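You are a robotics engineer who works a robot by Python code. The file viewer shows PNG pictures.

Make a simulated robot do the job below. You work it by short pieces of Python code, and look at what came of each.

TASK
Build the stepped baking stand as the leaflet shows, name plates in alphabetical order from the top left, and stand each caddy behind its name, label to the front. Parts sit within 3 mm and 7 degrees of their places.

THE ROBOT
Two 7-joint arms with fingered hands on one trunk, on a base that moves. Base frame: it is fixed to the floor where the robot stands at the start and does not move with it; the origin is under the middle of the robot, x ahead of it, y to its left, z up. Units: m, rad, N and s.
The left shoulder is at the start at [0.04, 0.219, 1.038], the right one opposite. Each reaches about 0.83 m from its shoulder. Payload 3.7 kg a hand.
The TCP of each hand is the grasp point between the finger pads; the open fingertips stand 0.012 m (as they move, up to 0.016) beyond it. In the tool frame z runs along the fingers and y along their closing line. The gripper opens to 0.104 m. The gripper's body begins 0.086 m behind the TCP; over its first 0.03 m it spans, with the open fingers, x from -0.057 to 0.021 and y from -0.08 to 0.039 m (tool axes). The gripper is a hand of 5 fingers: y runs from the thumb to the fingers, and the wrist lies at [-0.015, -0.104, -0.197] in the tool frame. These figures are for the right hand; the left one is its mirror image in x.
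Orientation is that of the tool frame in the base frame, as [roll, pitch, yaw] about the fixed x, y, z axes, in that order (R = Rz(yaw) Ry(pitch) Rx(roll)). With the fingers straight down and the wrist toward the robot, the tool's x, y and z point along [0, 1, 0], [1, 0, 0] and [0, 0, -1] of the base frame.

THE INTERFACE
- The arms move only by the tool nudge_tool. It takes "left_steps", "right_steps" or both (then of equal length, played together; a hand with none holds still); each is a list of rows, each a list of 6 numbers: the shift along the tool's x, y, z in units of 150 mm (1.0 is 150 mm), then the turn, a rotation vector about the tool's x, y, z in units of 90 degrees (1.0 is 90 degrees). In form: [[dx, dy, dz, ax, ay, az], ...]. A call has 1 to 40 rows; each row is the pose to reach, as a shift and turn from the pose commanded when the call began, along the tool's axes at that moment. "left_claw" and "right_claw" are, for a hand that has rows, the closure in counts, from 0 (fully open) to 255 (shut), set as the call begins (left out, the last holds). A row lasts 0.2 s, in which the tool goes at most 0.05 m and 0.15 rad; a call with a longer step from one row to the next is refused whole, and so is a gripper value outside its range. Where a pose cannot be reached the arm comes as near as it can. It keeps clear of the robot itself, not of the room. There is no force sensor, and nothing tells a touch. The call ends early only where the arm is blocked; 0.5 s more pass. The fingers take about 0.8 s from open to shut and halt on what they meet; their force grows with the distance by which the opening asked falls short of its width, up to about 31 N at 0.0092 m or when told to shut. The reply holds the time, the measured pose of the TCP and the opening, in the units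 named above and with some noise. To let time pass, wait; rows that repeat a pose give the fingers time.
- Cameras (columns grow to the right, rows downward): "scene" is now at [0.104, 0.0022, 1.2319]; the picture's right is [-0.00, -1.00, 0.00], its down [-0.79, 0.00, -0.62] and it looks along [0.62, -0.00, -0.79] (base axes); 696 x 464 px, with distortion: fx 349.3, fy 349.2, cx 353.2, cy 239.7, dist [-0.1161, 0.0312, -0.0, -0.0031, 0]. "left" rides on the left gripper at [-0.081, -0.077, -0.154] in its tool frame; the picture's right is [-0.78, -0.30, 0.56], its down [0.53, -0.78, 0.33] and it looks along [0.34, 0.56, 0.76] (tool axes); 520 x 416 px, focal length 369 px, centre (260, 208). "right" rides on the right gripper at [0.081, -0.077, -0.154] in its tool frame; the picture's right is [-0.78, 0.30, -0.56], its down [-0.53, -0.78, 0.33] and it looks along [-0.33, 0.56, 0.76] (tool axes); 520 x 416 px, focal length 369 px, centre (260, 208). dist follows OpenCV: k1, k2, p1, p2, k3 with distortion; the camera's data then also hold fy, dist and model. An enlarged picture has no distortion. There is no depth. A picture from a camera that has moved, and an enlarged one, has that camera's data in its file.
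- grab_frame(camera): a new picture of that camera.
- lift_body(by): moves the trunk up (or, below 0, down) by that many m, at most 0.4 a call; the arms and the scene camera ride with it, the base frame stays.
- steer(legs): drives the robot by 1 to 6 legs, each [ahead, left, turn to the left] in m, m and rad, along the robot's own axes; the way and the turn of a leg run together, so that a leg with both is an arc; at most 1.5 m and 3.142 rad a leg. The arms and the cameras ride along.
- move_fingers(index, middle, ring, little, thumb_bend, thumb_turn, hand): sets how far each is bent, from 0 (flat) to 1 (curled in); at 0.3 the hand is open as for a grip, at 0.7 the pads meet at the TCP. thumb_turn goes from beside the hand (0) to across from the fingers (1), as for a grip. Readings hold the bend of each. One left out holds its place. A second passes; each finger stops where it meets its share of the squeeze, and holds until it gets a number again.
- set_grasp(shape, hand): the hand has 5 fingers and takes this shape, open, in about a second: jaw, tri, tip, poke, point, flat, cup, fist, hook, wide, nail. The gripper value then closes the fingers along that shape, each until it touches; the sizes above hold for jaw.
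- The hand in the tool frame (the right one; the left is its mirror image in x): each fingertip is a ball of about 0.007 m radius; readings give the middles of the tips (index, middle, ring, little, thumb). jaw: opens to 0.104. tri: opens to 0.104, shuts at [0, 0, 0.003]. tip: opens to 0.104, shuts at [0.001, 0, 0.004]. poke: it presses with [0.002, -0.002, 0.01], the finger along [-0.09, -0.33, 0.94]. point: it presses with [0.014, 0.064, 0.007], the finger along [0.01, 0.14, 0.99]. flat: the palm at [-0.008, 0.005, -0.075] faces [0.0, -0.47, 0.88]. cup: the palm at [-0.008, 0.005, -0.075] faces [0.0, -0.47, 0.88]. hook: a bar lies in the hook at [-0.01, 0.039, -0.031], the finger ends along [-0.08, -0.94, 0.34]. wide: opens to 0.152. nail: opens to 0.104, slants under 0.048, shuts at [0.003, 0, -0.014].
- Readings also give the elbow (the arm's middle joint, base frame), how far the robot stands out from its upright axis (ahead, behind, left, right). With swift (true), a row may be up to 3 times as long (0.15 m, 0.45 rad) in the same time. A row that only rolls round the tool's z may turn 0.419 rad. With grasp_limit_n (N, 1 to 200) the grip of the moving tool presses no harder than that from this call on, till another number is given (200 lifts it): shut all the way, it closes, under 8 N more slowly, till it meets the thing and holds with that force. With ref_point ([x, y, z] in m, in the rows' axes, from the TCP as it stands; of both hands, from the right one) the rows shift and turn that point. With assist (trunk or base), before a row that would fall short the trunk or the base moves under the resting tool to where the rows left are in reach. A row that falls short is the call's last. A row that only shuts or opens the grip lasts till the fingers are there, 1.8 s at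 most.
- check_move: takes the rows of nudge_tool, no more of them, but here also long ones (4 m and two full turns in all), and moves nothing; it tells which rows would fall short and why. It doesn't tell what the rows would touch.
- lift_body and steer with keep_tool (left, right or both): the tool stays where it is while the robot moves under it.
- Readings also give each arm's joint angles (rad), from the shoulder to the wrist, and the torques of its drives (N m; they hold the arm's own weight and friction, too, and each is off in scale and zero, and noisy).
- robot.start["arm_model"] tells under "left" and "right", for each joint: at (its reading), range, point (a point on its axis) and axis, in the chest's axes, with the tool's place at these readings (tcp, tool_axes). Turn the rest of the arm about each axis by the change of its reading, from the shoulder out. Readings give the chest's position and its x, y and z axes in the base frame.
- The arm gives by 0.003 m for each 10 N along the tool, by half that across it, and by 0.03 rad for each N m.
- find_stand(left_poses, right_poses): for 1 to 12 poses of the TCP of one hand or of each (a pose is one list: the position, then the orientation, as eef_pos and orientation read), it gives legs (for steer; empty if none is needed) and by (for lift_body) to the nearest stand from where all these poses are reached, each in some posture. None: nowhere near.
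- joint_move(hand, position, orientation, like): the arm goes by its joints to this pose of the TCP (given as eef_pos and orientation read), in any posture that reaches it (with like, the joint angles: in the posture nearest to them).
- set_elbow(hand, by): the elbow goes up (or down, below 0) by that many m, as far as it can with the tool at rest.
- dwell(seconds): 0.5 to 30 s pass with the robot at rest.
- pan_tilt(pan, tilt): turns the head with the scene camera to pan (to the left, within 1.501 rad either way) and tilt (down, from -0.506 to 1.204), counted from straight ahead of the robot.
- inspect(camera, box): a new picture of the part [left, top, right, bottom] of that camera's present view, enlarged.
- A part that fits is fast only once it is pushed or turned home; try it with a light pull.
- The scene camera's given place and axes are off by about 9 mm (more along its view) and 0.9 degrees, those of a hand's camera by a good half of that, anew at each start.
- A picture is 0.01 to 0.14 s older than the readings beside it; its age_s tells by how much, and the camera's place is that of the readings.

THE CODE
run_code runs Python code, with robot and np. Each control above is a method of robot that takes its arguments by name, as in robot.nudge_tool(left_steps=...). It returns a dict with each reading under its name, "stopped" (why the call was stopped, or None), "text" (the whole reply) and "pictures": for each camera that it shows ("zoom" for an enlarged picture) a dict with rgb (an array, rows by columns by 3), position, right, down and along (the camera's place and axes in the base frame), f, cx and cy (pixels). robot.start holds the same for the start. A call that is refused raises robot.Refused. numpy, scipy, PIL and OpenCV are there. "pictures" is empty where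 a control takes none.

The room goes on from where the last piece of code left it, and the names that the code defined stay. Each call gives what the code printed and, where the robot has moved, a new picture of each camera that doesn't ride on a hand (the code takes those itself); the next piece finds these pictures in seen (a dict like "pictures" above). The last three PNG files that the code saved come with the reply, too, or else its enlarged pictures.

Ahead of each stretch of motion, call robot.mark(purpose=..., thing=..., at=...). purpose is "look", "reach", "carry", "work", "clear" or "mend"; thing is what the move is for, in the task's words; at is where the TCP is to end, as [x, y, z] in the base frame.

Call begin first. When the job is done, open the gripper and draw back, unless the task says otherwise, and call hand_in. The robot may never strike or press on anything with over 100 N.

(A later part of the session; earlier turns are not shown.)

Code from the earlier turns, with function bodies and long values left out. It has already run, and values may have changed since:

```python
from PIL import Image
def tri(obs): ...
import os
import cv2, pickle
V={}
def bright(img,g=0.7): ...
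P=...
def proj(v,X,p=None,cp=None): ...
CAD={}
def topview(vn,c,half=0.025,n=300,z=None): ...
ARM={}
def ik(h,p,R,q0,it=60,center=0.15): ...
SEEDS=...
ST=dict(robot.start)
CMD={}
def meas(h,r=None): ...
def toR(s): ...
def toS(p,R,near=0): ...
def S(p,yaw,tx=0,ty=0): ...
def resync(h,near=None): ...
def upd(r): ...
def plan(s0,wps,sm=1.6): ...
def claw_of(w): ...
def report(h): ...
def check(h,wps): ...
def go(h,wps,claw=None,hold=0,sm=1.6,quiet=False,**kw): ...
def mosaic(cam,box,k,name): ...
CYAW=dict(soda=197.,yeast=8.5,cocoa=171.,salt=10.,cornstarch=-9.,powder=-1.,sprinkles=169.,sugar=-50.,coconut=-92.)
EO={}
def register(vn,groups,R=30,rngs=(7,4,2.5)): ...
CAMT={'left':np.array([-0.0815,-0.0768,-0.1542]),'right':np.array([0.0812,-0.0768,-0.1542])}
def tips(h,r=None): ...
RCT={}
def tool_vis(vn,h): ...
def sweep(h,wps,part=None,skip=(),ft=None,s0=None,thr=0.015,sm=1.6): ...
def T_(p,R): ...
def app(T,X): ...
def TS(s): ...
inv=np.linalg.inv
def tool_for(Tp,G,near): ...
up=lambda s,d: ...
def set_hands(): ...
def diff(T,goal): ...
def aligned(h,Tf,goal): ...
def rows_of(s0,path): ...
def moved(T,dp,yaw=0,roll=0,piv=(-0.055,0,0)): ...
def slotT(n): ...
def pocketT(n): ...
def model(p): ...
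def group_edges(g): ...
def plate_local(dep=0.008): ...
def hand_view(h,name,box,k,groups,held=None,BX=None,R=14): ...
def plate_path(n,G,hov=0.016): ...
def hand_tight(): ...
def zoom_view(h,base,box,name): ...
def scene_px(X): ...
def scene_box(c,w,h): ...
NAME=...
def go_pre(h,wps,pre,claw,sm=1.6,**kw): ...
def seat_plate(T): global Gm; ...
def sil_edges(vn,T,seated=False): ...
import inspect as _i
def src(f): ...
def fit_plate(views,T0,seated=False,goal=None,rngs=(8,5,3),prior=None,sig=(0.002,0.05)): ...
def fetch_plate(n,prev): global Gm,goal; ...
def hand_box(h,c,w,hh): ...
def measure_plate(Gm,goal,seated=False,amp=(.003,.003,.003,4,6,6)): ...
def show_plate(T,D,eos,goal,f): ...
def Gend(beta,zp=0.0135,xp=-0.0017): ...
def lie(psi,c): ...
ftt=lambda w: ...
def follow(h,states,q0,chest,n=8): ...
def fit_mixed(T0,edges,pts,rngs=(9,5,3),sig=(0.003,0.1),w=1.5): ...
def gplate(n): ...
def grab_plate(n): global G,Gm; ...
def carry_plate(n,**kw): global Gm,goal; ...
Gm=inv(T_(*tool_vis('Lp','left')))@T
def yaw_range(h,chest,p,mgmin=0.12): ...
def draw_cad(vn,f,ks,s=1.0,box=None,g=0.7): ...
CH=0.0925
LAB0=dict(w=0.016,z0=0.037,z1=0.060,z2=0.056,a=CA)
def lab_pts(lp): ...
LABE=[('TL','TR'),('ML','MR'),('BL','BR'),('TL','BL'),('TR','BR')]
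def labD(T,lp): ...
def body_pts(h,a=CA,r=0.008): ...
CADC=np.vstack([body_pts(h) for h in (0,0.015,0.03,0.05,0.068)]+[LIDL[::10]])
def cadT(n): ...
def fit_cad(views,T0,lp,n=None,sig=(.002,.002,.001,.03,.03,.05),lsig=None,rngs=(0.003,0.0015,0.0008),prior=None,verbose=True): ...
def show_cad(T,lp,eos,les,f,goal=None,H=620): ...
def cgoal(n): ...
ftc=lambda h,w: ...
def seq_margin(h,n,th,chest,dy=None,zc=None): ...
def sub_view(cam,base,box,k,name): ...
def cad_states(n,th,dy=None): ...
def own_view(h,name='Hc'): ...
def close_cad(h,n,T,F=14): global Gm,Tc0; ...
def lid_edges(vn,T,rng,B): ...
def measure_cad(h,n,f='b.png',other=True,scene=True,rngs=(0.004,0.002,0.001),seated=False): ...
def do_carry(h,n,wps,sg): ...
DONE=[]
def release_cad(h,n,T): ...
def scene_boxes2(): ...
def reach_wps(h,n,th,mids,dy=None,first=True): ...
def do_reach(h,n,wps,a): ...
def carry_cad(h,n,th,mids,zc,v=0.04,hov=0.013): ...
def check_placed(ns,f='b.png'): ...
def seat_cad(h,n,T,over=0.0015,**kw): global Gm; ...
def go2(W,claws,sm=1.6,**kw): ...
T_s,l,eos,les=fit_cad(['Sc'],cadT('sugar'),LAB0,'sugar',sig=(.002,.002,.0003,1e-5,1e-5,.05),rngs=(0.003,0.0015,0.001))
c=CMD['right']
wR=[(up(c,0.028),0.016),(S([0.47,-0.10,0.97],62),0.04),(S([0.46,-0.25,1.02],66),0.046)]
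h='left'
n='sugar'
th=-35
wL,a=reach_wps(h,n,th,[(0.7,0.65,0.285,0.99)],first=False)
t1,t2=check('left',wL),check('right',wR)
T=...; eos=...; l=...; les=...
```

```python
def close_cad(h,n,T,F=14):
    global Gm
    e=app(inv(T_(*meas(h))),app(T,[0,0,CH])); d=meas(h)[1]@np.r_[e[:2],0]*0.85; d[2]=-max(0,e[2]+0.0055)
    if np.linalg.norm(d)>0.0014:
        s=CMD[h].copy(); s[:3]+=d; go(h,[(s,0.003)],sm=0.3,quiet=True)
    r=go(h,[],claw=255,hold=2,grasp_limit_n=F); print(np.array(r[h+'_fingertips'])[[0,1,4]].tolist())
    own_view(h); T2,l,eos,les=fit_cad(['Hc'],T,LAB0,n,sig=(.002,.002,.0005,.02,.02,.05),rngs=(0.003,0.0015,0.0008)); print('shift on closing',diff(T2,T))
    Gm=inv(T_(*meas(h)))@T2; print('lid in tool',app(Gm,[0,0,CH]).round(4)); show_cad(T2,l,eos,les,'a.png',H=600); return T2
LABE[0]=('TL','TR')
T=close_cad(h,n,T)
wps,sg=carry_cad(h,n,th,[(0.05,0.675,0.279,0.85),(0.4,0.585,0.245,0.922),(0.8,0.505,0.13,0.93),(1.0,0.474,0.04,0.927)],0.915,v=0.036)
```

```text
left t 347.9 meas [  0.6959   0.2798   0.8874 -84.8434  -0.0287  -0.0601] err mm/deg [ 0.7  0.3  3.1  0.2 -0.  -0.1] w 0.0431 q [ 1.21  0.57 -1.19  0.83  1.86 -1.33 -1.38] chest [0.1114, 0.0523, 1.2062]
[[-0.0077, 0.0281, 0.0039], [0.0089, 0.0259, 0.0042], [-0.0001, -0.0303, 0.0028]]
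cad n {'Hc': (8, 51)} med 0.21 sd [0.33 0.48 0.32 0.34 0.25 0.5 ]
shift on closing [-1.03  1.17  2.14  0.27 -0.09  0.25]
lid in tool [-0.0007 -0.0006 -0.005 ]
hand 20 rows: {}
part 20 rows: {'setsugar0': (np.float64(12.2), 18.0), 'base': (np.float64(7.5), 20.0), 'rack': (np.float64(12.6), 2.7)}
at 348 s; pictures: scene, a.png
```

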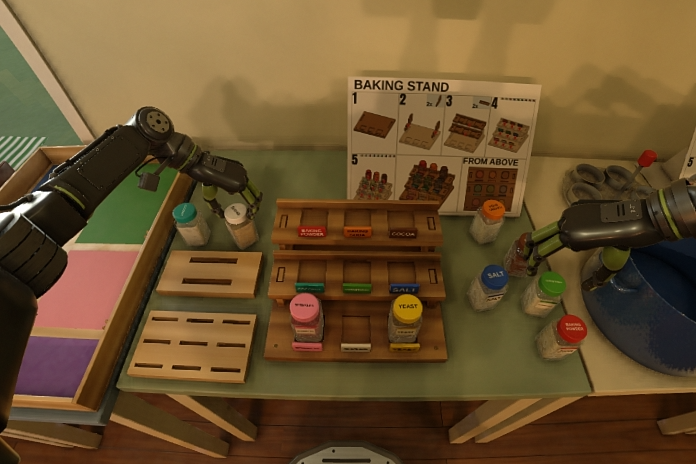

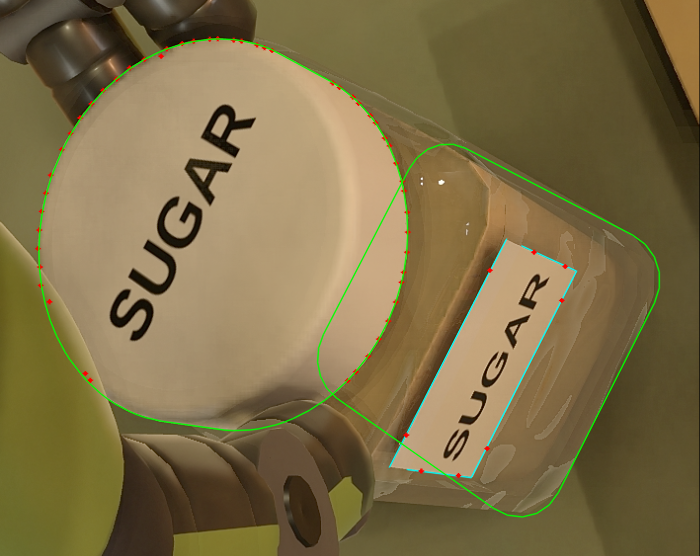

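```python
if do_carry(h,n,wps,sg): T=measure_cad(h,n)
```

```text
left t 352.3 meas [  0.4756   0.0318   0.9116 -35.6832  -0.2931  -0.1135] err mm/deg [ 0.6  0.3  1.2 -0.1 -0.   0. ] w 0.0 q [ 1.19  0.48 -1.56  2.2   0.61 -1.34  1.14] chest [0.1115, 0.0505, 1.2035]
[[-0.0079, 0.002, 0.0036], [0.0088, 0.0011, 0.003], [-0.0003, -0.0027, 0.0025]]
Hp shift [-1  2] n 60 med 0.44 off [ 1.3  0.8  1.1  5.  -2.4 -5.6]
Sp shift [0 0] n 84 med 0.23 off [ 0.1 -1.3  0.2 -2.1 -0.3  0.1]
Op shift [ 1 -1] n 72 med 0.23 off [-0.9 -0.5  0.  -2.8  0.8  1. ]
cad n {'Hc': (0, 8), 'Sc': (0, 16), 'Oc': (0, 14)} med 0.54 sd [1.49 1.26 0.47 0.83 0.97 2.82]
sugar to goal [ 1.17 -1.54  8.58 -0.63  0.32  0.09] vs expected [ 0.46  0.26 -0.92 -0.2   0.47  0.17]
at 352 s; pictures: scene, b.png
```

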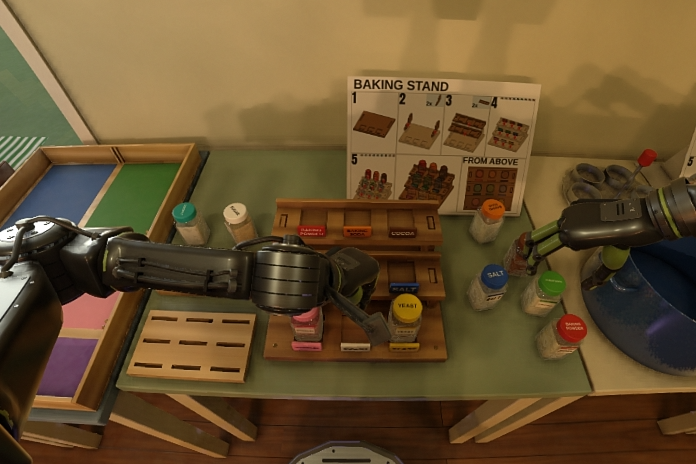

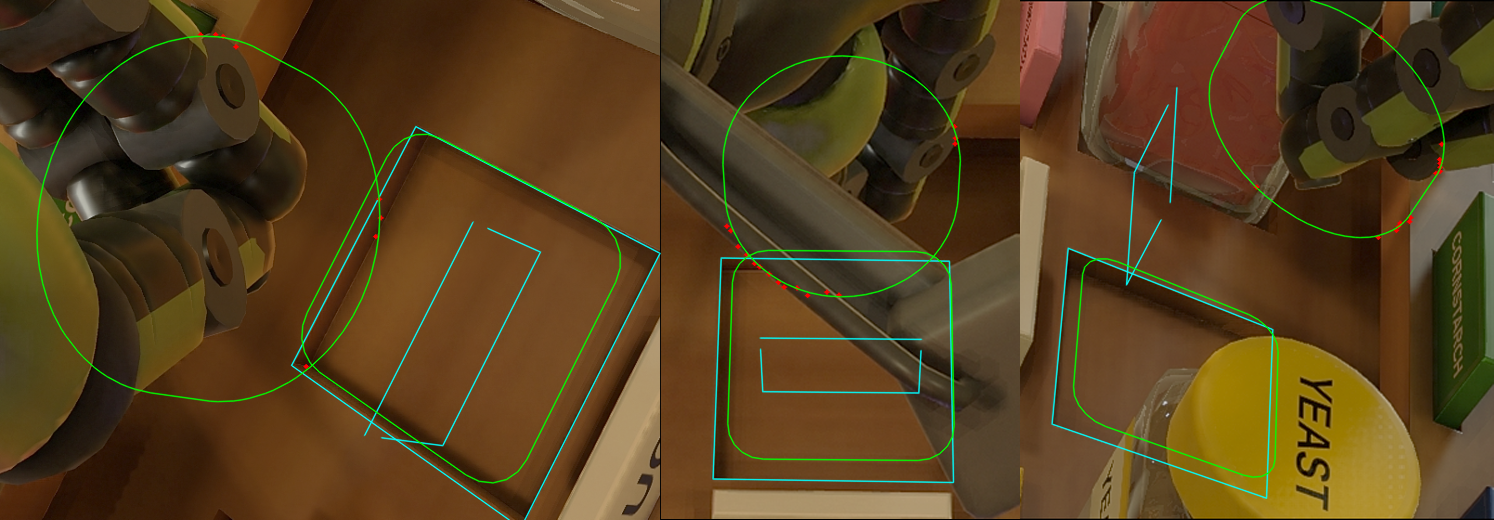

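```python
sub_view('scene','Sp',[165,190,279,266],6,'Sc'); hand_tight()
T_s,l,eos,les=fit_cad(['Sc'],cadT('sugar'),LAB0,'sugar',sig=(.004,.004,.0003,1e-5,1e-5,.05),rngs=(0.006,0.003,0.0015,0.001)); print(diff(T_s,cadT('sugar'))); show_cad(T_s,l,eos,les,'t2.png')
a=np.array(Image.open('t2.png')); os.remove('t2.png'); b=cv2.resize(topview('Sc',app(T_s,[0,0,CH])),(a.shape[0],a.shape[0])); Image.fromarray(np.hstack([a,b])).save('a.png')
sub_view('scene','Sp',[515,190,665,305],6,'Sf'); 
def mark_tips(vn,h,f,g=0.6):
    im=bright(V[vn]['rgb'],g).copy(); p,R=meas(h)
    for t in tips(h)[[0,1,4]]:
        u=proj(V[vn],np.array([t,t-0.03*R[:,2]])); cv2.line(im,tuple(u[0].astype(int).tolist()),tuple(u[1].astype(int).tolist()),(0,255,255),1); cv2.circle(im,tuple(u[0].astype(int).tolist()),3,(255,0,0),-1)
    Image.fromarray(im).save(f)
mark_tips('Sf','right','b.png'); sub_view('right','Op',[150,60,450,416],3,'Of'); mark_tips('Of','right','c.png'); print(ST['right_fingertips'],ST['right_bend'])
```

```text
cad n {'Sc': (0, 72)} med 0.09 sd [0.17 0.36 0.3  0.   0.   2.74]
[-0.34  1.53 -0.03 -0.    0.   -0.04]
[[0.0087, 0.0378, 0.0038], [-0.0092, 0.0388, 0.0042], [-0.0248, -0.0063, -0.056], [-0.0371, -0.0084, -0.0618], [-0.0002, -0.0391, 0.0031]] [0.46, 0.46, 0.95, 0.96, 0.46, 0.99]
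at 352 s; pictures: a.png, b.png, c.png
```

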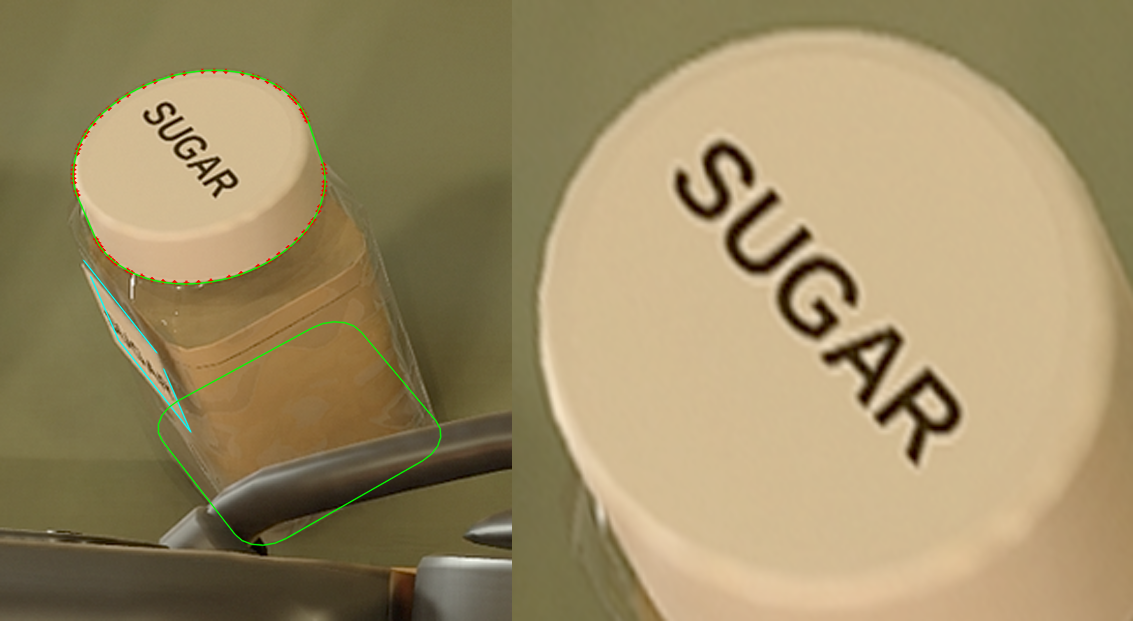

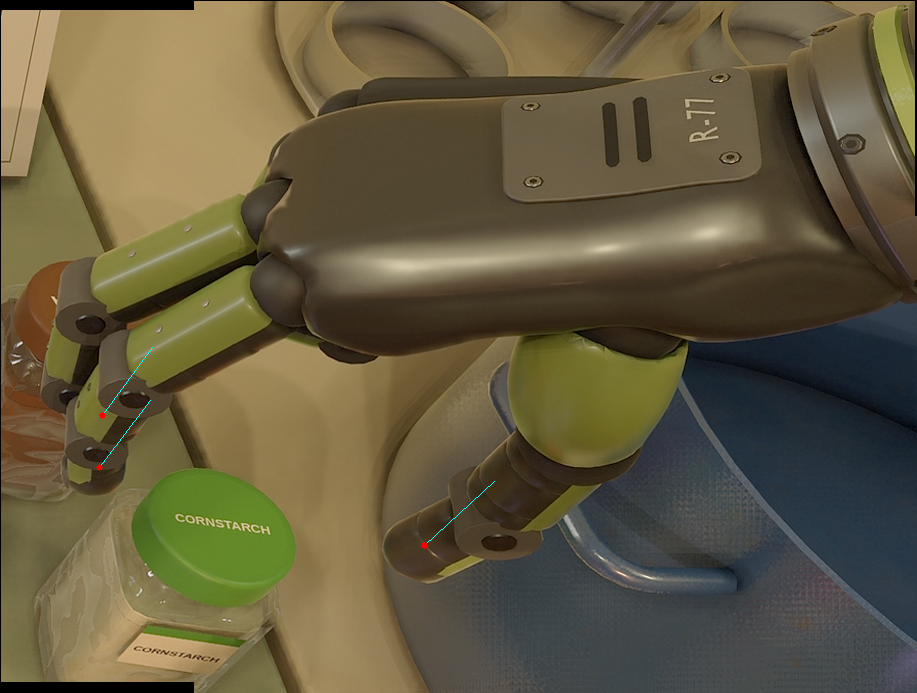

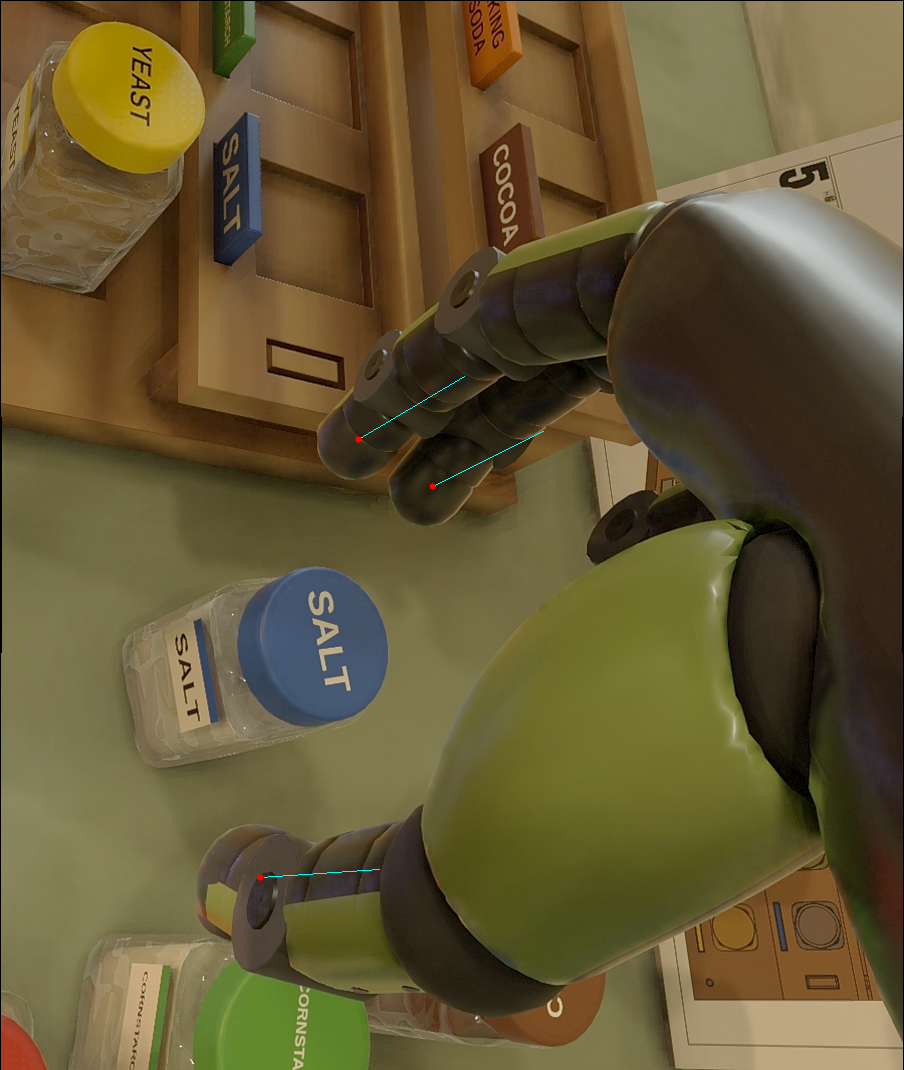

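```python
Tt=inv(T_(*meas('right')))
for nm,a_,b_ in (('DIP',(96,455),(375,363)),('PIP',(134,399),(463,289)),('thumb IP',(499,542),(260,902))):
    X,e=tri([(V['Sf'],*a_),(V['Of'],*b_)]); print(nm,app(Tt,X).round(4),e)
CAD['sugar']=T_s[:3,3]+[0,0,CH]; ZG=CH-0.0095
h='left'; n='sugar'; th=-35
c=CMD[h]; a,b=cad_states(n,th); a[0]+=0.0005
m1=c*0.9+a*0.1; m1[:3]=[0.49,0.06,0.95]; m2=c*0.2+a*0.8; m2[:3]=[0.65,0.26,0.965]
wps=[(up(c,0.015),0.02),(m1,0.04),(m2,0.046),(up(a,0.045),0.035),(up(a,0.02),0.018),(a,0.010)]
sweep(h,wps,ft=ftc(h,0.062),thr=0.015,skip=('lidsugar',)); t=check(h,wps); print(t[:30])
# the fingers open on the way; between the two placed caddies there is room for that
sweep(h,[(up(c,0.002),0.01)],ft=ftc(h,0.062),thr=0.03)
```

```text
DIP [ 0.017   0.0432 -0.0098] [0.0001, 0.0001]
PIP [ 0.0184  0.0445 -0.0351] [0.0003, 0.0003]
thumb IP [ 0.0081 -0.0461 -0.0156] [0.0004, 0.0004]
hand 15 rows: {'csugar': (np.float64(0.8), 15.0)}
every row is in reach
left fin
hand 2 rows: {'setcornstarch0': (np.float64(16.3), 0.0), 'cyeast': (np.float64(28.9), 0.0), 'lidyeast': (np.float64(24.3), 0.0)}
at 352 s; pictures: scene
```

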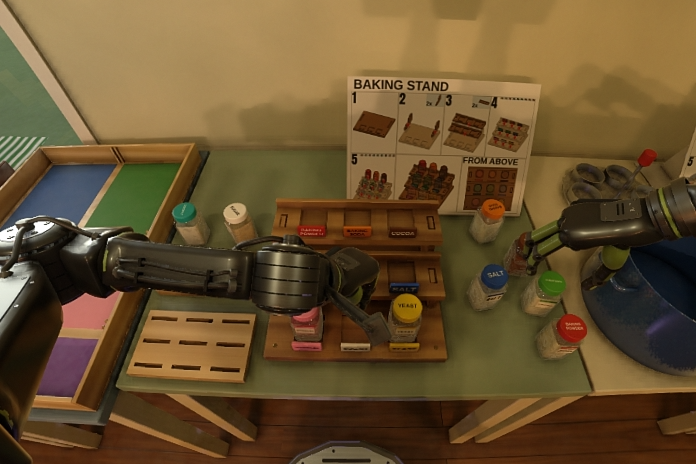

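```python
def close_cad(h,n,T,F=20):
    global Gm
    e=app(inv(T_(*meas(h))),app(T,[0,0,CH])); d=meas(h)[1]@np.r_[e[:2],0]*0.85; d[2]=-max(0,e[2]+0.008)
    if np.linalg.norm(d)>0.0016:
        s=CMD[h].copy(); s[:3]+=d; go(h,[(s,0.003)],sm=0.3,quiet=True)
    r=go(h,[],claw=255,hold=4,grasp_limit_n=F); print(np.array(r[h+'_fingertips'])[[0,1,4]].tolist())
    own_view(h); T2,l,eos,les=fit_cad(['Hc'],T,LAB0,n,sig=(.002,.002,.0005,.02,.02,.05),rngs=(0.003,0.0015,0.0008)); print('shift on closing',diff(T2,T))
    Gm=inv(T_(*meas(h)))@T2; print('lid in tool',app(Gm,[0,0,CH]).round(4)); show_cad(T2,l,eos,les,'a.png',H=600); return T2
def lift_cad(h,n):
    global Gm
    robot.mark(purpose='carry',thing='caddy '+NAME[n],at=(cgoal(n)[:3,3]+[0,0,ZG]).round(4).tolist())
    r=go(h,[(up(CMD[h],0.014),0.006)],sm=1.0); print(np.array(r[h+'_fingertips'])[[0,1,4]].tolist())
    Tp=T_(*meas(h))@Gm; own_view(h); T2,l,eos,les=fit_cad(['Hc'],Tp,LAB0,n,sig=(.002,.002,.002,.03,.03,.05),rngs=(0.004,0.002,0.001)); print('shift in hand on lifting',diff(T2,Tp))
    Gm=inv(T_(*meas(h)))@T2; print('lid in tool',app(Gm,[0,0,CH]).round(4)); show_cad(T2,l,eos,les,'b.png',H=600); return T2
if t.startswith('every'):
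    robot.mark(purpose='mend',thing='caddy SUGAR',at=a[:3].round(4).tolist())
    r=go(h,wps,claw=claw_of(0.062))
    own_view(h); T,l,eos,les=fit_cad(['Hc'],cadT(n),LAB0,n,sig=(.002,.002,.0005,1e-5,1e-5,.05),rngs=(0.004,0.002,0.001)); e=app(inv(T_(*meas(h)))@T,[0,0,CH]); print(diff(T,cadT(n)),'lid in tool',e.round(4))
    if np.linalg.norm(e[:2])<0.005: T=close_cad(h,n,T)
```

```text
left t 355.7 meas [  0.6945   0.2817   0.8838 -85.1872   0.3193   0.0269] err mm/deg [ 0.1  0.8  1.2 -0.2  0.3  0. ] w 0.0634 q [ 1.26  0.59 -1.34  0.84  1.98 -1.27 -1.4 ] chest [0.1123, 0.0524, 1.2034]
cad n {'Hc': (8, 60)} med 0.15 sd [0.15 0.07 0.26 0.   0.   0.24]
[ 0.86 -0.3   0.73  0.    0.    0.81] lid in tool [ 0.0002  0.0011 -0.009 ]
left t 357.5 meas [  0.6939   0.2813   0.8828 -85.0722   0.3862  -0.0817] err mm/deg [-0.5  0.4  0.2 -0.1  0.4 -0.1] w 0.0469 q [ 1.26  0.59 -1.34  0.84  1.98 -1.27 -1.4 ] chest [0.1122, 0.0523, 1.2034]
[[-0.0087, 0.0307, 0.0048], [0.0088, 0.0272, 0.004], [-0.0002, -0.0334, 0.0024]]
cad n {'Hc': (8, 54)} med 0.16 sd [0.32 0.46 0.29 0.32 0.23 0.49]
shift on closing [-1.13  1.2  -1.96  0.29  0.03 -0.14]
lid in tool [-0.0002 -0.0001 -0.0081]
at 358 s; pictures: scene, a.png
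```

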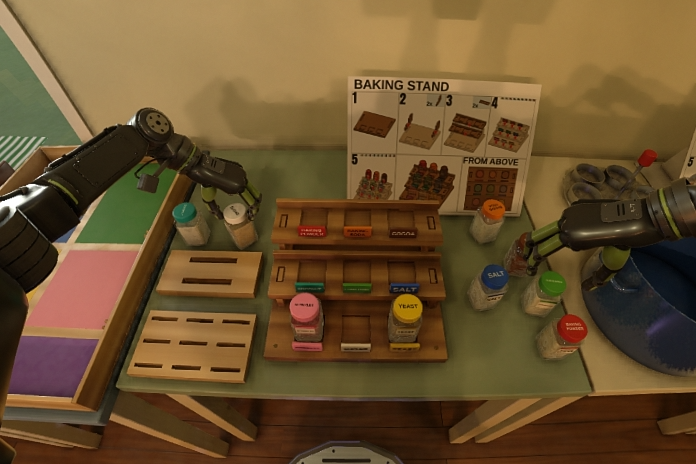

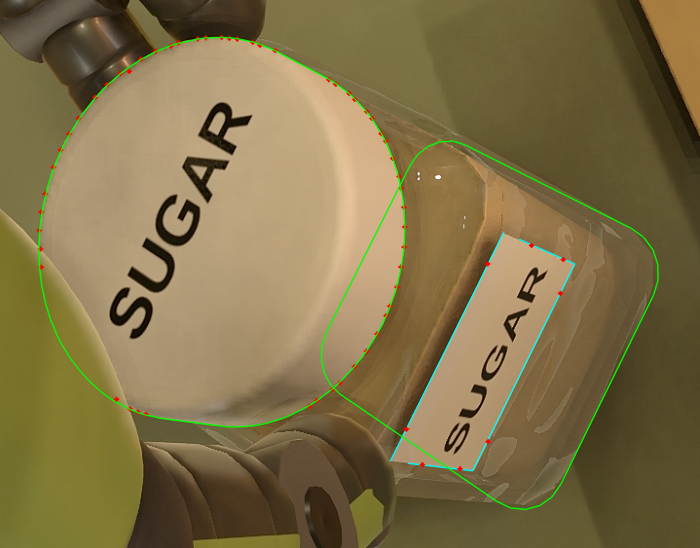

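```python
ZG=0.0725; th=0
CAD[n]=app(T,[0,0,CH]); CAD[n][2]=0.892; CYAW[n]=np.degrees(np.arctan2(T[1,0],T[0,0])); print(CAD[n],CYAW[n])
c=CMD[h].copy(); a,b=cad_states(n,0); a[:2]=c[:2]; print(a)
s1=a.copy(); s1[2]=c[2]+0.001
wps=[(s1,0.03),(a,0.005)]
t=check(h,wps); print(t[:30]); sweep(h,wps,ft=ftc(h,0.064),thr=0.012,skip=('lidsugar',))
def close_cad(h,n,T,F=18):
    global Gm
    e=app(inv(T_(*meas(h))),app(T,[0,0,ZG])); d=meas(h)[1]@np.r_[e[:2],0]*0.85; d[2]=0
    dy=(np.degrees(np.arctan2(T[1,0],T[0,0]))-toS(*meas(h))[3]+45)%90-45; print('yaw off',round(dy,2))
    if np.linalg.norm(d)>0.0016 or abs(dy)>2:
        s=CMD[h].copy(); s[:3]+=d; s[3]+=dy; go(h,[(s,0.004)],sm=0.3,quiet=True)
    r=go(h,[],claw=255,hold=4,grasp_limit_n=F); print(np.array(r[h+'_fingertips'])[[0,1,4]].tolist())
    own_view(h); T2,l,eos,les=fit_cad(['Hc'],T,LAB0,n,sig=(.002,.002,.0005,.02,.02,.05),rngs=(0.003,0.0015,0.0008)); print('shift on closing',diff(T2,T))
    Gm=inv(T_(*meas(h)))@T2; print('lid in tool',app(Gm,[0,0,CH]).round(4)); show_cad(T2,l,eos,les,'a.png',H=600); return T2
def HBOX(h): return [130,165,345,375] if h=='right' else [175,165,390,375]
def own_view(h,name='Hc'):
    set_hands(); mosaic(h,HBOX(h),4,name); p,Rr=meas(h); v=V[name]; Rn=Rr@RCT[h]; v.update(position=p+Rr@CAMT[h],right=Rn[:,0],down=Rn[:,1],along=Rn[:,2])
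    for i in range(6): P[f'{name}_{i}']=0.
    hand_tight(); return v
exec(_i.getsource(measure_cad).replace("[130,200,335,385] if h=='right' else [185,200,390,385]","HBOX(h)"))
if t.startswith('every'):
    robot.mark(purpose='mend',thing='caddy SUGAR',at=a[:3].round(4).tolist())
    go_pre(h,wps,2,claw_of(0.064),sm=1.0)
    own_view(h); T,l,eos,les=fit_cad(['Hc'],cadT(n),LAB0,n,sig=(.002,.002,.0005,1e-5,1e-5,.05),rngs=(0.004,0.002,0.001)); e=app(inv(T_(*meas(h)))@T,[0,0,CH]); print(diff(T,cadT(n)),'lid in tool',e.round(4))
    if np.linalg.norm(e[:2])<0.005: T=close_cad(h,n,T)
```

```text
[0.6937 0.2813 0.892 ] -49.3355713312995
[  0.6944   0.2809   0.872  -49.3356   0.       0.    ]
every row is in reach
left fin
hand 9 rows: {'csugar': (np.float64(1.5), 0.3)}
left t 360.5 meas [  0.6946   0.2798   0.8727 -49.3774   0.0381   0.1837] err mm/deg [ 0.2 -1.1  0.7 -0.   0.   0.2] w 0.0647 q [ 1.23  0.8  -1.45  1.27  1.71 -0.8  -0.55] chest [0.1116, 0.0513, 1.2053]
cad n {'Hc': (6, 54)} med 0.16 sd [0.14 0.12 0.27 0.   0.   0.25]
[ 0.89 -2.06 -0.24  0.    0.   -1.11] lid in tool [-0.0004  0.0004 -0.0191]
yaw off -1.07
left t 362.3 meas [  0.6946   0.2795   0.8726 -49.3774   0.0381   0.1837] err mm/deg [ 0.2 -1.4  0.6 -0.   0.   0.2] w 0.0428 q [ 1.23  0.8  -1.45  1.27  1.71 -0.8  -0.55] chest [0.1118, 0.0511, 1.2053]
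[[-0.0094, 0.0292, 0.0034], [0.0088, 0.0295, 0.0042], [0.0003, -0.0295, 0.0031]]
cad n {'Hc': (4, 44)} med 0.11 sd [0.56 0.84 0.34 0.54 0.36 0.7 ]
shift on closing [-0.53  0.81  0.1   0.25 -0.01  0.4 ]
lid in tool [-0.0003 -0.0005 -0.0193]
at 362 s; pictures: scene, a.png
```

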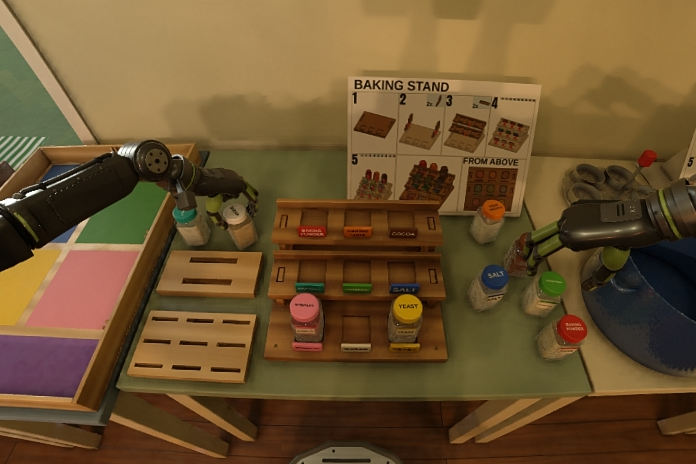

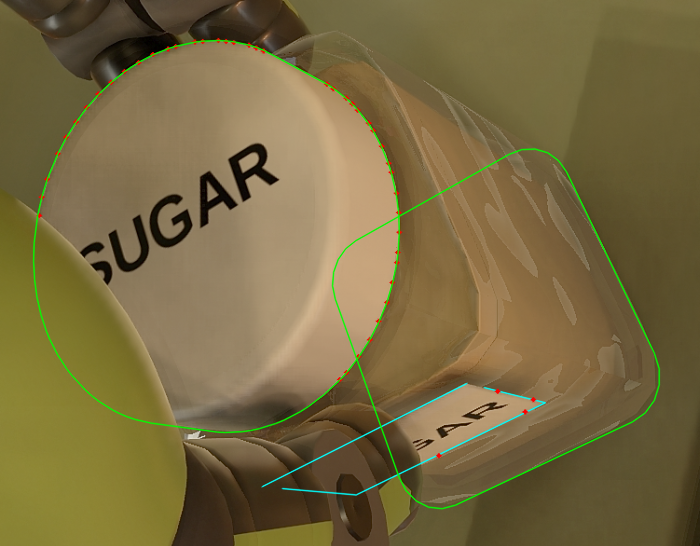

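```python
T=lift_cad(h,n)
def carry_cad(h,n,th,mids,zc,v=0.04,hov=0.014):
    c=CMD[h]; G=inv(TS(c))@T_(*meas(h))@Gm; sg=tool_for(cgoal(n),G,th); dz=sg[2]-cgoal(n)[2,3]
    wps=[]
    for m in mids:
        s=c*(1-m[0])+sg*m[0]; s[:3]=[m[1],m[2],(m[3] if len(m)>3 else zc)+dz]; wps.append((s,v if wps else v*0.7))
    s=sg.copy(); s[2]=max(sg[2]+0.040,min(wps[-1][0][2],zc+dz)); wps+=[(s,v*0.7),(up(sg,hov+0.015),0.02),(up(sg,hov),0.010)]
    sweep(h,wps+[(sg,0.01)],app(G,CADC),skip=('c'+n,'lid'+n,'table'),thr=0.015); return wps,sg
wps,sg=carry_cad(h,n,0,[(0.05,0.68,0.279,0.85),(0.4,0.585,0.245,0.922),(0.8,0.505,0.13,0.93),(1.0,0.474,0.04,0.927)],0.915,v=0.036)
```

```text
left t 363.5 meas [  0.6948   0.2808   0.8867 -49.3776  -0.0365   0.2707] err mm/deg [ 0.4 -0.1  0.7 -0.  -0.   0.3] w 0.0419 q [ 1.28  0.81 -1.49  1.29  1.73 -0.81 -0.52] chest [0.1124, 0.0522, 1.204]
[[-0.009, 0.0277, 0.0033], [0.0084, 0.0285, 0.004], [0.0003, -0.0295, 0.0031]]
cad n {'Hc': (6, 44)} med 0.13 sd [0.33 0.9  0.32 0.58 0.24 0.55]
shift in hand on lifting [ 0.74  1.5  -0.23  1.02 -0.75  0.46]
lid in tool [-0.0008 -0.0007 -0.019 ]
hand 21 rows: {'setcornstarch0': (np.float64(9.8), 21.0)}
part 21 rows: {'setsugar0': (np.float64(12.2), 17.7), 'base': (np.float64(-5.5), 21.0), 'rack': (np.float64(14.8), 1.3)}
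at 364 s; pictures: scene, b.png
```

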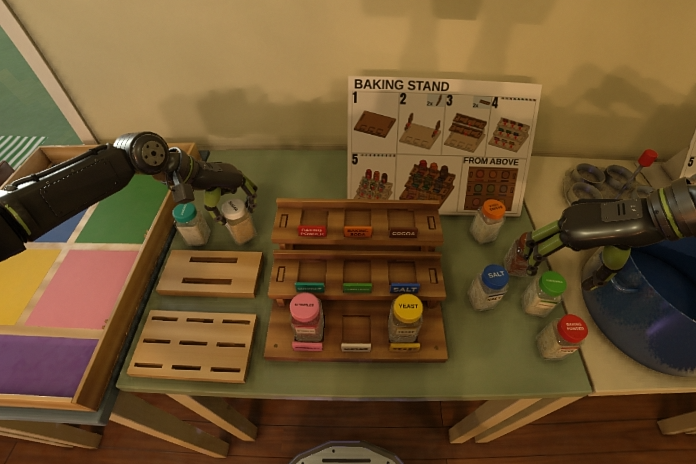

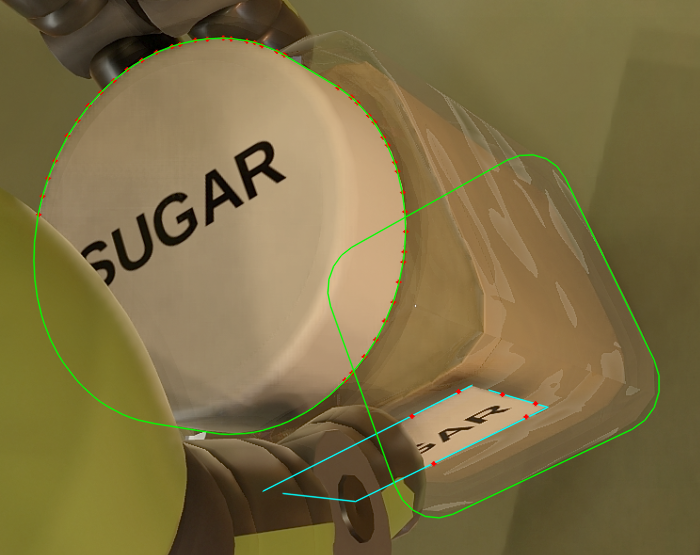

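```python
if do_carry(h,n,wps,sg): T=measure_cad(h,n)
```

```text
left t 367.8 meas [ 0.4747  0.0301  0.8998  0.0158 -1.0885 -0.4353] err mm/deg [-0.1 -1.9 -0.   0.2  0.2  0. ] w 0.0414 q [ 1.37  0.24 -1.81  2.14  0.64 -1.67  1.96] chest [0.1123, 0.0501, 1.2066]
[[-0.009, 0.0277, 0.0033], [0.0085, 0.0276, 0.004], [0.0003, -0.0295, 0.0031]]
Hp shift [6 1] n 58 med 0.31 off [-1.9 -0.5  0.2 -0.1  0.4 -0.5]
Sp shift [0 0] n 78 med 0.27 off [-0.6 -1.3  0.1 -1.9  0.6  0.4]
Op shift [0 0] n 68 med 0.19 off [-0.5 -0.9 -0.  -1.3  0.3  1.3]
cad n {'Hc': (6, 47), 'Sc': (0, 0), 'Oc': (2, 42)} med 0.14 sd [0.3  0.67 0.21 0.45 0.21 0.53]
sugar to goal [ 0.09  0.28 14.05  0.98  0.32  0.29] vs expected [-0.58  0.71 -0.23  0.59  0.42  0.05]
at 368 s; pictures: scene, b.png
```

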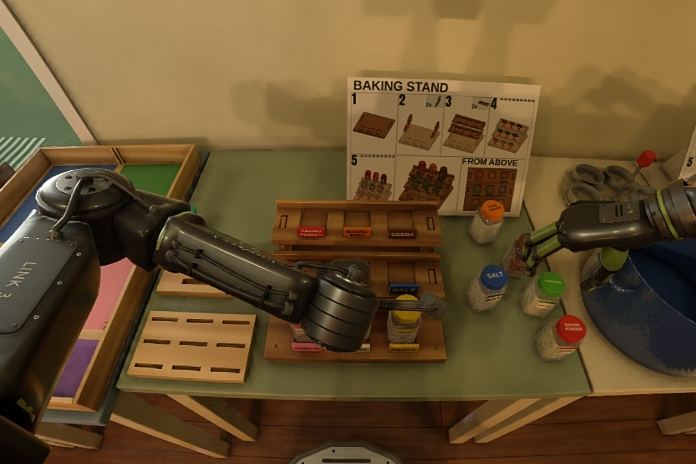

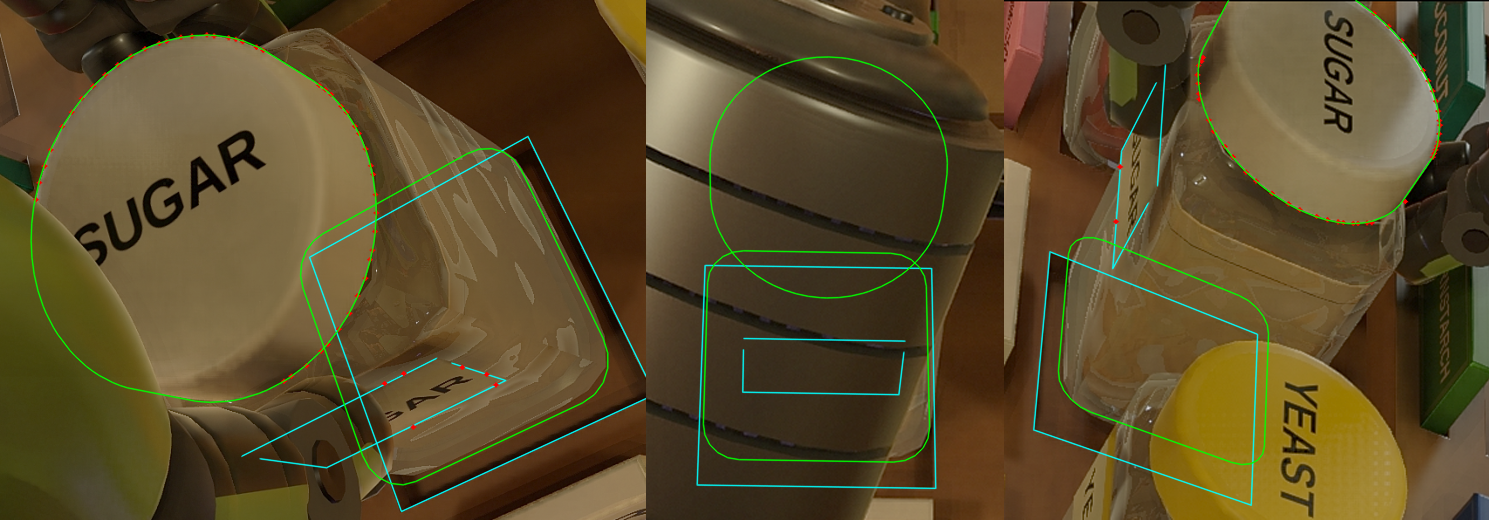

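```python
T=seat_cad(h,n,T,scene=False)
# stands for the rest, with square grips
def seq2(h,n,th,chest,dy=None,zc=None):
    a,b=cad_states(n,th,dy); sgn=1 if h=='right' else -1
    q,e,mg=ik(h,b[:3]+[0,0,0.04]-chest,toR(S(b[:3],30*sgn)),SEEDS[h][1],it=40,center=0.25)
    b2=up(b,0.045); m=a*0.55+b*0.45; m[2]=max(b2[2],1.0); m[1]=a[1]*0.7+b[1]*0.3; out=[]
    sts=[S(b2[:3],30*sgn),b2,b,b2,m,up(a,0.045),a]
    for k,(u,v) in enumerate(zip(sts[:-1],sts[1:])):
        N=max(1,int(np.ceil(max(np.linalg.norm((v-u)[:3])/0.08,abs(v[3]-u[3])/25))));w=(9,0)
        for t in np.linspace(0,1,N+1)[1:]:
            s=u*(1-t)+v*t;q,e,mg=ik(h,s[:3]-chest,toR(s),q,it=14,center=0.25);mg=mg if e<1.5e-3 else -1
            w=min(w,(round(float(mg),2),int(np.argmin(np.minimum(q-ARM[h]['rng'][:,0],ARM[h]['rng'][:,1]-q)))+1))
        if k>0: out.append(w)
    return min(out[:2]),min(out[2:4]),out[4]
for ch in [(0.16,0.05,1.2),(0.20,0.05,1.22),(0.25,0.05,1.225),(0.22,0.12,1.225)]:
    ch=np.array(ch);print(ch)
    for hh,nn,ths,dy in [('left','coconut',(0,90),None),('right','cornstarch',(0,90),None),('right','salt',(0,90),None),('right','powder',(0,90),None),('right','soda',(90,),-163),('right','cocoa',(-90,0),171),('right','cocoa',(90,),-189)]:
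        print('  ',nn,{t_:seq2(hh,nn,t_,ch,dy) for t_ in ths})
```

```text
left t 369.2 meas [ 0.4746  0.0321  0.8869 -0.549  -1.9549 -0.7025] err mm/deg [ 0.3 -0.1  2.6 -0.1  0.3  0.1] w 0.0414 q [ 1.35  0.25 -1.83  2.13  0.59 -1.64  1.96] chest [0.1118, 0.0505, 1.2067]
Hp shift [-1  5] n 60 med 0.33 off [ 0.1 -1.  -0.1  1.   0.4 -2.1]
Op shift [0 1] n 70 med 0.23 off [-0.4 -1.1 -0.2 -1.8  0.5  1.2]
cad n {'Hc': (2, 47), 'Oc': (2, 62)} med 0.11 sd [0.4  0.69 0.17 0.45 0.28 0.54]
sugar to goal [-0.04 -0.82  0.73  0.14  0.34 -0.12] vs expected [-0.34  0.23  0.24  0.09  0.37  0.11]
[0.16 0.05 1.2 ]
   coconut {0: ((0.26, 4), (0.26, 4), (0.52, 6)), 90: ((-1.0, 7), (0.26, 7), (0.84, 4))}
   cornstarch {0: ((0.36, 4), (0.07, 4), (0.27, 4)), 90: ((0.64, 4), (0.53, 4), (0.76, 5))}
   salt {0: ((0.2, 4), (0.09, 4), (0.22, 4)), 90: ((0.59, 4), (0.59, 4), (0.77, 6))}
   powder {0: ((0.5, 6), (-1.0, 4), (0.11, 4)), 90: ((0.64, 2), (0.52, 4), (0.63, 4))}
   soda {90: ((0.74, 6), (0.23, 6), (0.32, 6))}
   cocoa {-90: ((0.2, 6), (0.33, 6), (0.79, 5)), 0: ((0.53, 4), (0.05, 6), (0.12, 6))}
   cocoa {90: ((0.68, 6), (0.09, 6), (0.19, 6))}
[0.2  0.05 1.22]
   coconut {0: ((0.14, 4), (0.13, 4), (0.64, 6)), 90: ((-1.0, 7), (0.12, 7), (0.71, 4))}
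   cornstarch {0: ((0.25, 4), (-1.0, 4), (0.2, 4)), 90: ((0.49, 4), (0.38, 4), (0.71, 5))}
   salt {0: ((0.08, 4), (-1.0, 4), (0.14, 4)), 90: ((0.44, 4), (0.44, 4), (0.66, 4))}
   powder {0: ((0.46, 6), (-1.0, 4), (0.08, 4)), 90: ((0.71, 2), (0.39, 4), (0.56, 4))}
   soda {90: ((0.82, 6), (0.19, 6), (0.28, 6))}
   cocoa {-90: ((0.13, 7), (0.26, 4), (0.75, 5)), 0: ((0.38, 4), (0.11, 6), (0.19, 6))}
   cocoa {90: ((0.76, 6), (0.06, 6), (0.16, 6))}
[0.25  0.05  1.225]
   coconut {0: ((0.0, 4), (-1.0, 4), (0.77, 6)), 90: ((-1.0, 2), (0.0, 7), (0.54, 4))}
   cornstarch {0: ((0.12, 4), (-1.0, 4), (0.1, 4)), 90: ((0.31, 4), (0.19, 4), (0.61, 4))}
   salt {0: ((-1.0, 4), (-1.0, 4), (0.02, 4)), 90: ((0.25, 4), (0.25, 4), (0.5, 4))}
   powder {0: ((0.43, 6), (-1.0, 4), (0.04, 4)), 90: ((0.77, 2), (0.24, 4), (0.46, 4))}
   soda {90: ((0.65, 4), (0.14, 6), (0.23, 6))}
   cocoa {-90: ((-1.0, 7), (0.08, 4), (0.72, 5)), 0: ((0.2, 4), (0.15, 6), (0.24, 6))}
   cocoa {90: ((0.59, 4), (0.03, 6), (0.12, 6))}
[0.22  0.12  1.225]
   coconut {0: ((0.24, 4), (0.13, 4), (0.82, 6)), 90: ((-1.0, 7), (0.06, 7), (0.56, 4))}
   cornstarch {0: ((0.05, 4), (-1.0, 4), (0.33, 4)), 90: ((0.37, 4), (0.34, 4), (0.56, 5))}
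   salt {0: ((-1.0, 4), (-1.0, 4), (0.21, 4)), 90: ((0.38, 4), (0.43, 4), (0.74, 4))}
   powder {0: ((0.44, 6), (-1.0, 4), (0.27, 4)), 90: ((0.79, 4), (0.45, 4), (0.54, 5))}
   soda {90: ((0.73, 4), (0.25, 6), (0.34, 6))}
   cocoa {-90: ((0.1, 7), (0.22, 4), (0.64, 5)), 0: ((0.25, 4), (0.09, 6), (0.18, 6))}
   cocoa {90: ((0.73, 6), (0.1, 6), (0.2, 6))}
at 369 s; pictures: scene, c.png
```

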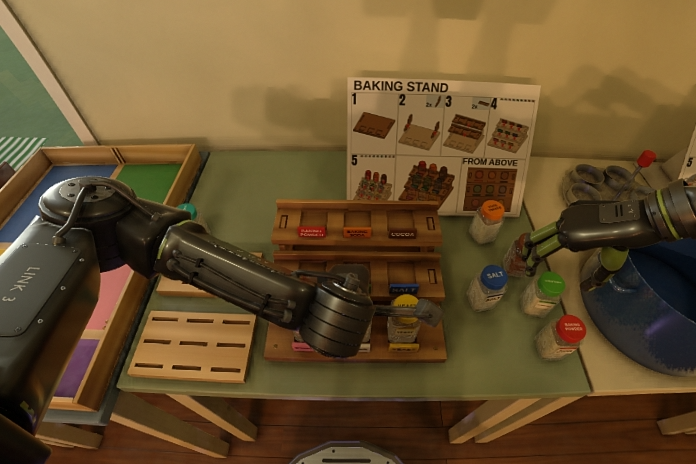

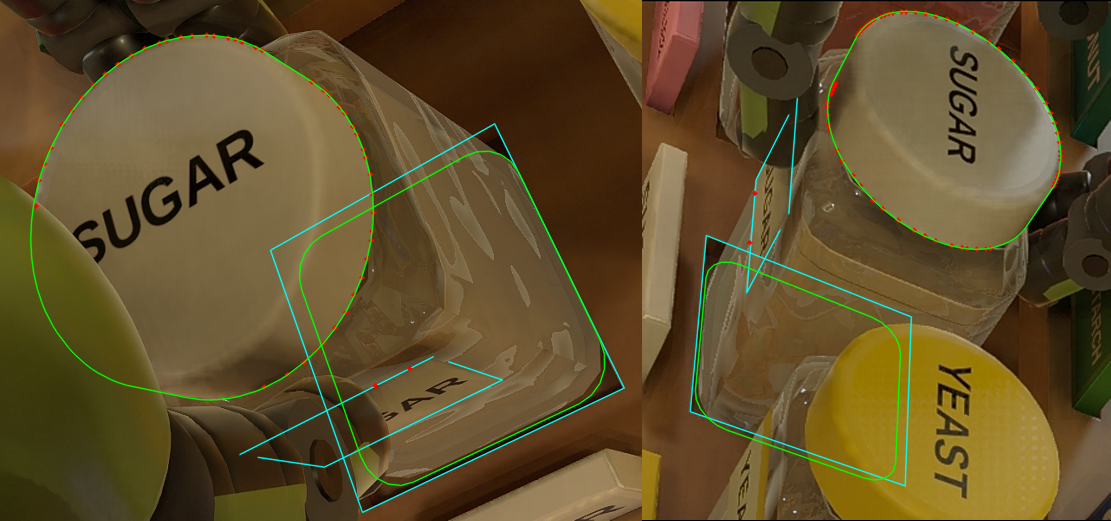

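```python
def release_cad(h,n,T,w=0.059):
    c=CMD[h]; DONE.append(n); CAD[n]=app(T,[0,0,CH]); CYAW[n]=np.degrees(np.arctan2(T[1,0],T[0,0]))
    robot.mark(purpose='clear',thing='caddy '+NAME[n],at=up(c,0.045)[:3].round(4).tolist())
    go_pre(h,[(up(c,0.003),0.006)],1,claw_of(w),sm=0.3)
LABE[0]=('ML','MR')
c=CMD[h].copy(); a,b=cad_states('coconut',0)
s=up(a,0.075); s[0]-=0.045; m=c*0.8+s*0.2; m[2]=0.97
wps=[(up(c,0.046),0.014),(m,0.04),(s,0.046)]
sweep(h,wps,ft=ftc(h,0.059),thr=0.012,skip=('csugar','lidsugar')); t=check(h,wps); print(t[:30])
if t.startswith('every'):
    release_cad(h,'sugar',T); n='coconut'
    robot.mark(purpose='reach',thing='caddy COCONUT',at=a[:3].round(4).tolist())
    r=go(h,wps,claw=claw_of(0.059))
    r=upd(robot.steer(legs=[[0.045,0,0]])); print(r['stopped'],r['chest position']); resync('left'); resync('right'); print(CMD)
    check_placed(['sprinkles','sugar','yeast'])
    set_hands(); mosaic(h,[150,130,400,380],4,'Hc'); p,Rr=meas(h); v=V['Hc']; Rn=Rr@RCT[h]; v.update(position=p+Rr@CAMT[h],right=Rn[:,0],down=Rn[:,1],along=Rn[:,2])
    for i in range(6): P[f'Hc_{i}']=0.
    hand_tight(); T,l,eos,les=fit_cad(['Hc'],cadT(n),LAB0,n,sig=(.002,.002,.0005,1e-5,1e-5,.05),rngs=(0.004,0.002,0.001)); print(diff(T,cadT(n))); show_cad(T,l,eos,les,'a.png')
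```

```text
hand 17 rows: {'shM0': (np.float64(10.7), 0.0), 'setcornstarch0': (np.float64(3.1), 0.0)}
every row is in reach
left fin
left t 370.7 meas [ 0.474   0.032   0.8881 -0.4344 -1.9535 -0.7064] err mm/deg [-0.3 -0.2  0.8  0.   0.3  0.1] w 0.0604 q [ 1.35  0.25 -1.83  2.13  0.58 -1.65  1.97] chest [0.1121, 0.0503, 1.2066]
left t 374.6 meas [  0.6518   0.3927   0.9504 -92.12     0.0382   0.1133] err mm/deg [ 1.   1.3  3.  -0.1  0.   0.1] w 0.06 q [ 1.49  0.83 -1.64  0.89  2.26 -1.45 -1.64] chest [0.112, 0.0523, 1.2063]
None [0.158, 0.0516, 1.2061]
{'left': array([  0.6982,   0.3911,   0.9485, -91.9487,   0.2727,   0.2774]), 'right': array([ 0.508 , -0.2507,  1.0193, 65.8447, -0.0886,  0.1653])}
Sp shift [1 0] n 122 med 0.36 off [-0.6 -1.6  0.6 -2.7  0.5 -0.1]
sprinkles placed [-0.48  0.99  0.05 -0.11  0.39 -1.42] 8 72
sugar placed [ 0.4  -1.    0.02  0.04  0.15  0.03] 6 72
yeast placed [-0.1   0.73 -0.05 -0.12  0.28 -0.07] 8 72
cad n {'Hc': (6, 72)} med 0.09 sd [0.12 0.15 0.39 0.   0.   0.5 ]
[ 1.16 -0.85 -1.27  0.   -0.    1.23]
at 376 s; pictures: scene, b.png, a.png
```

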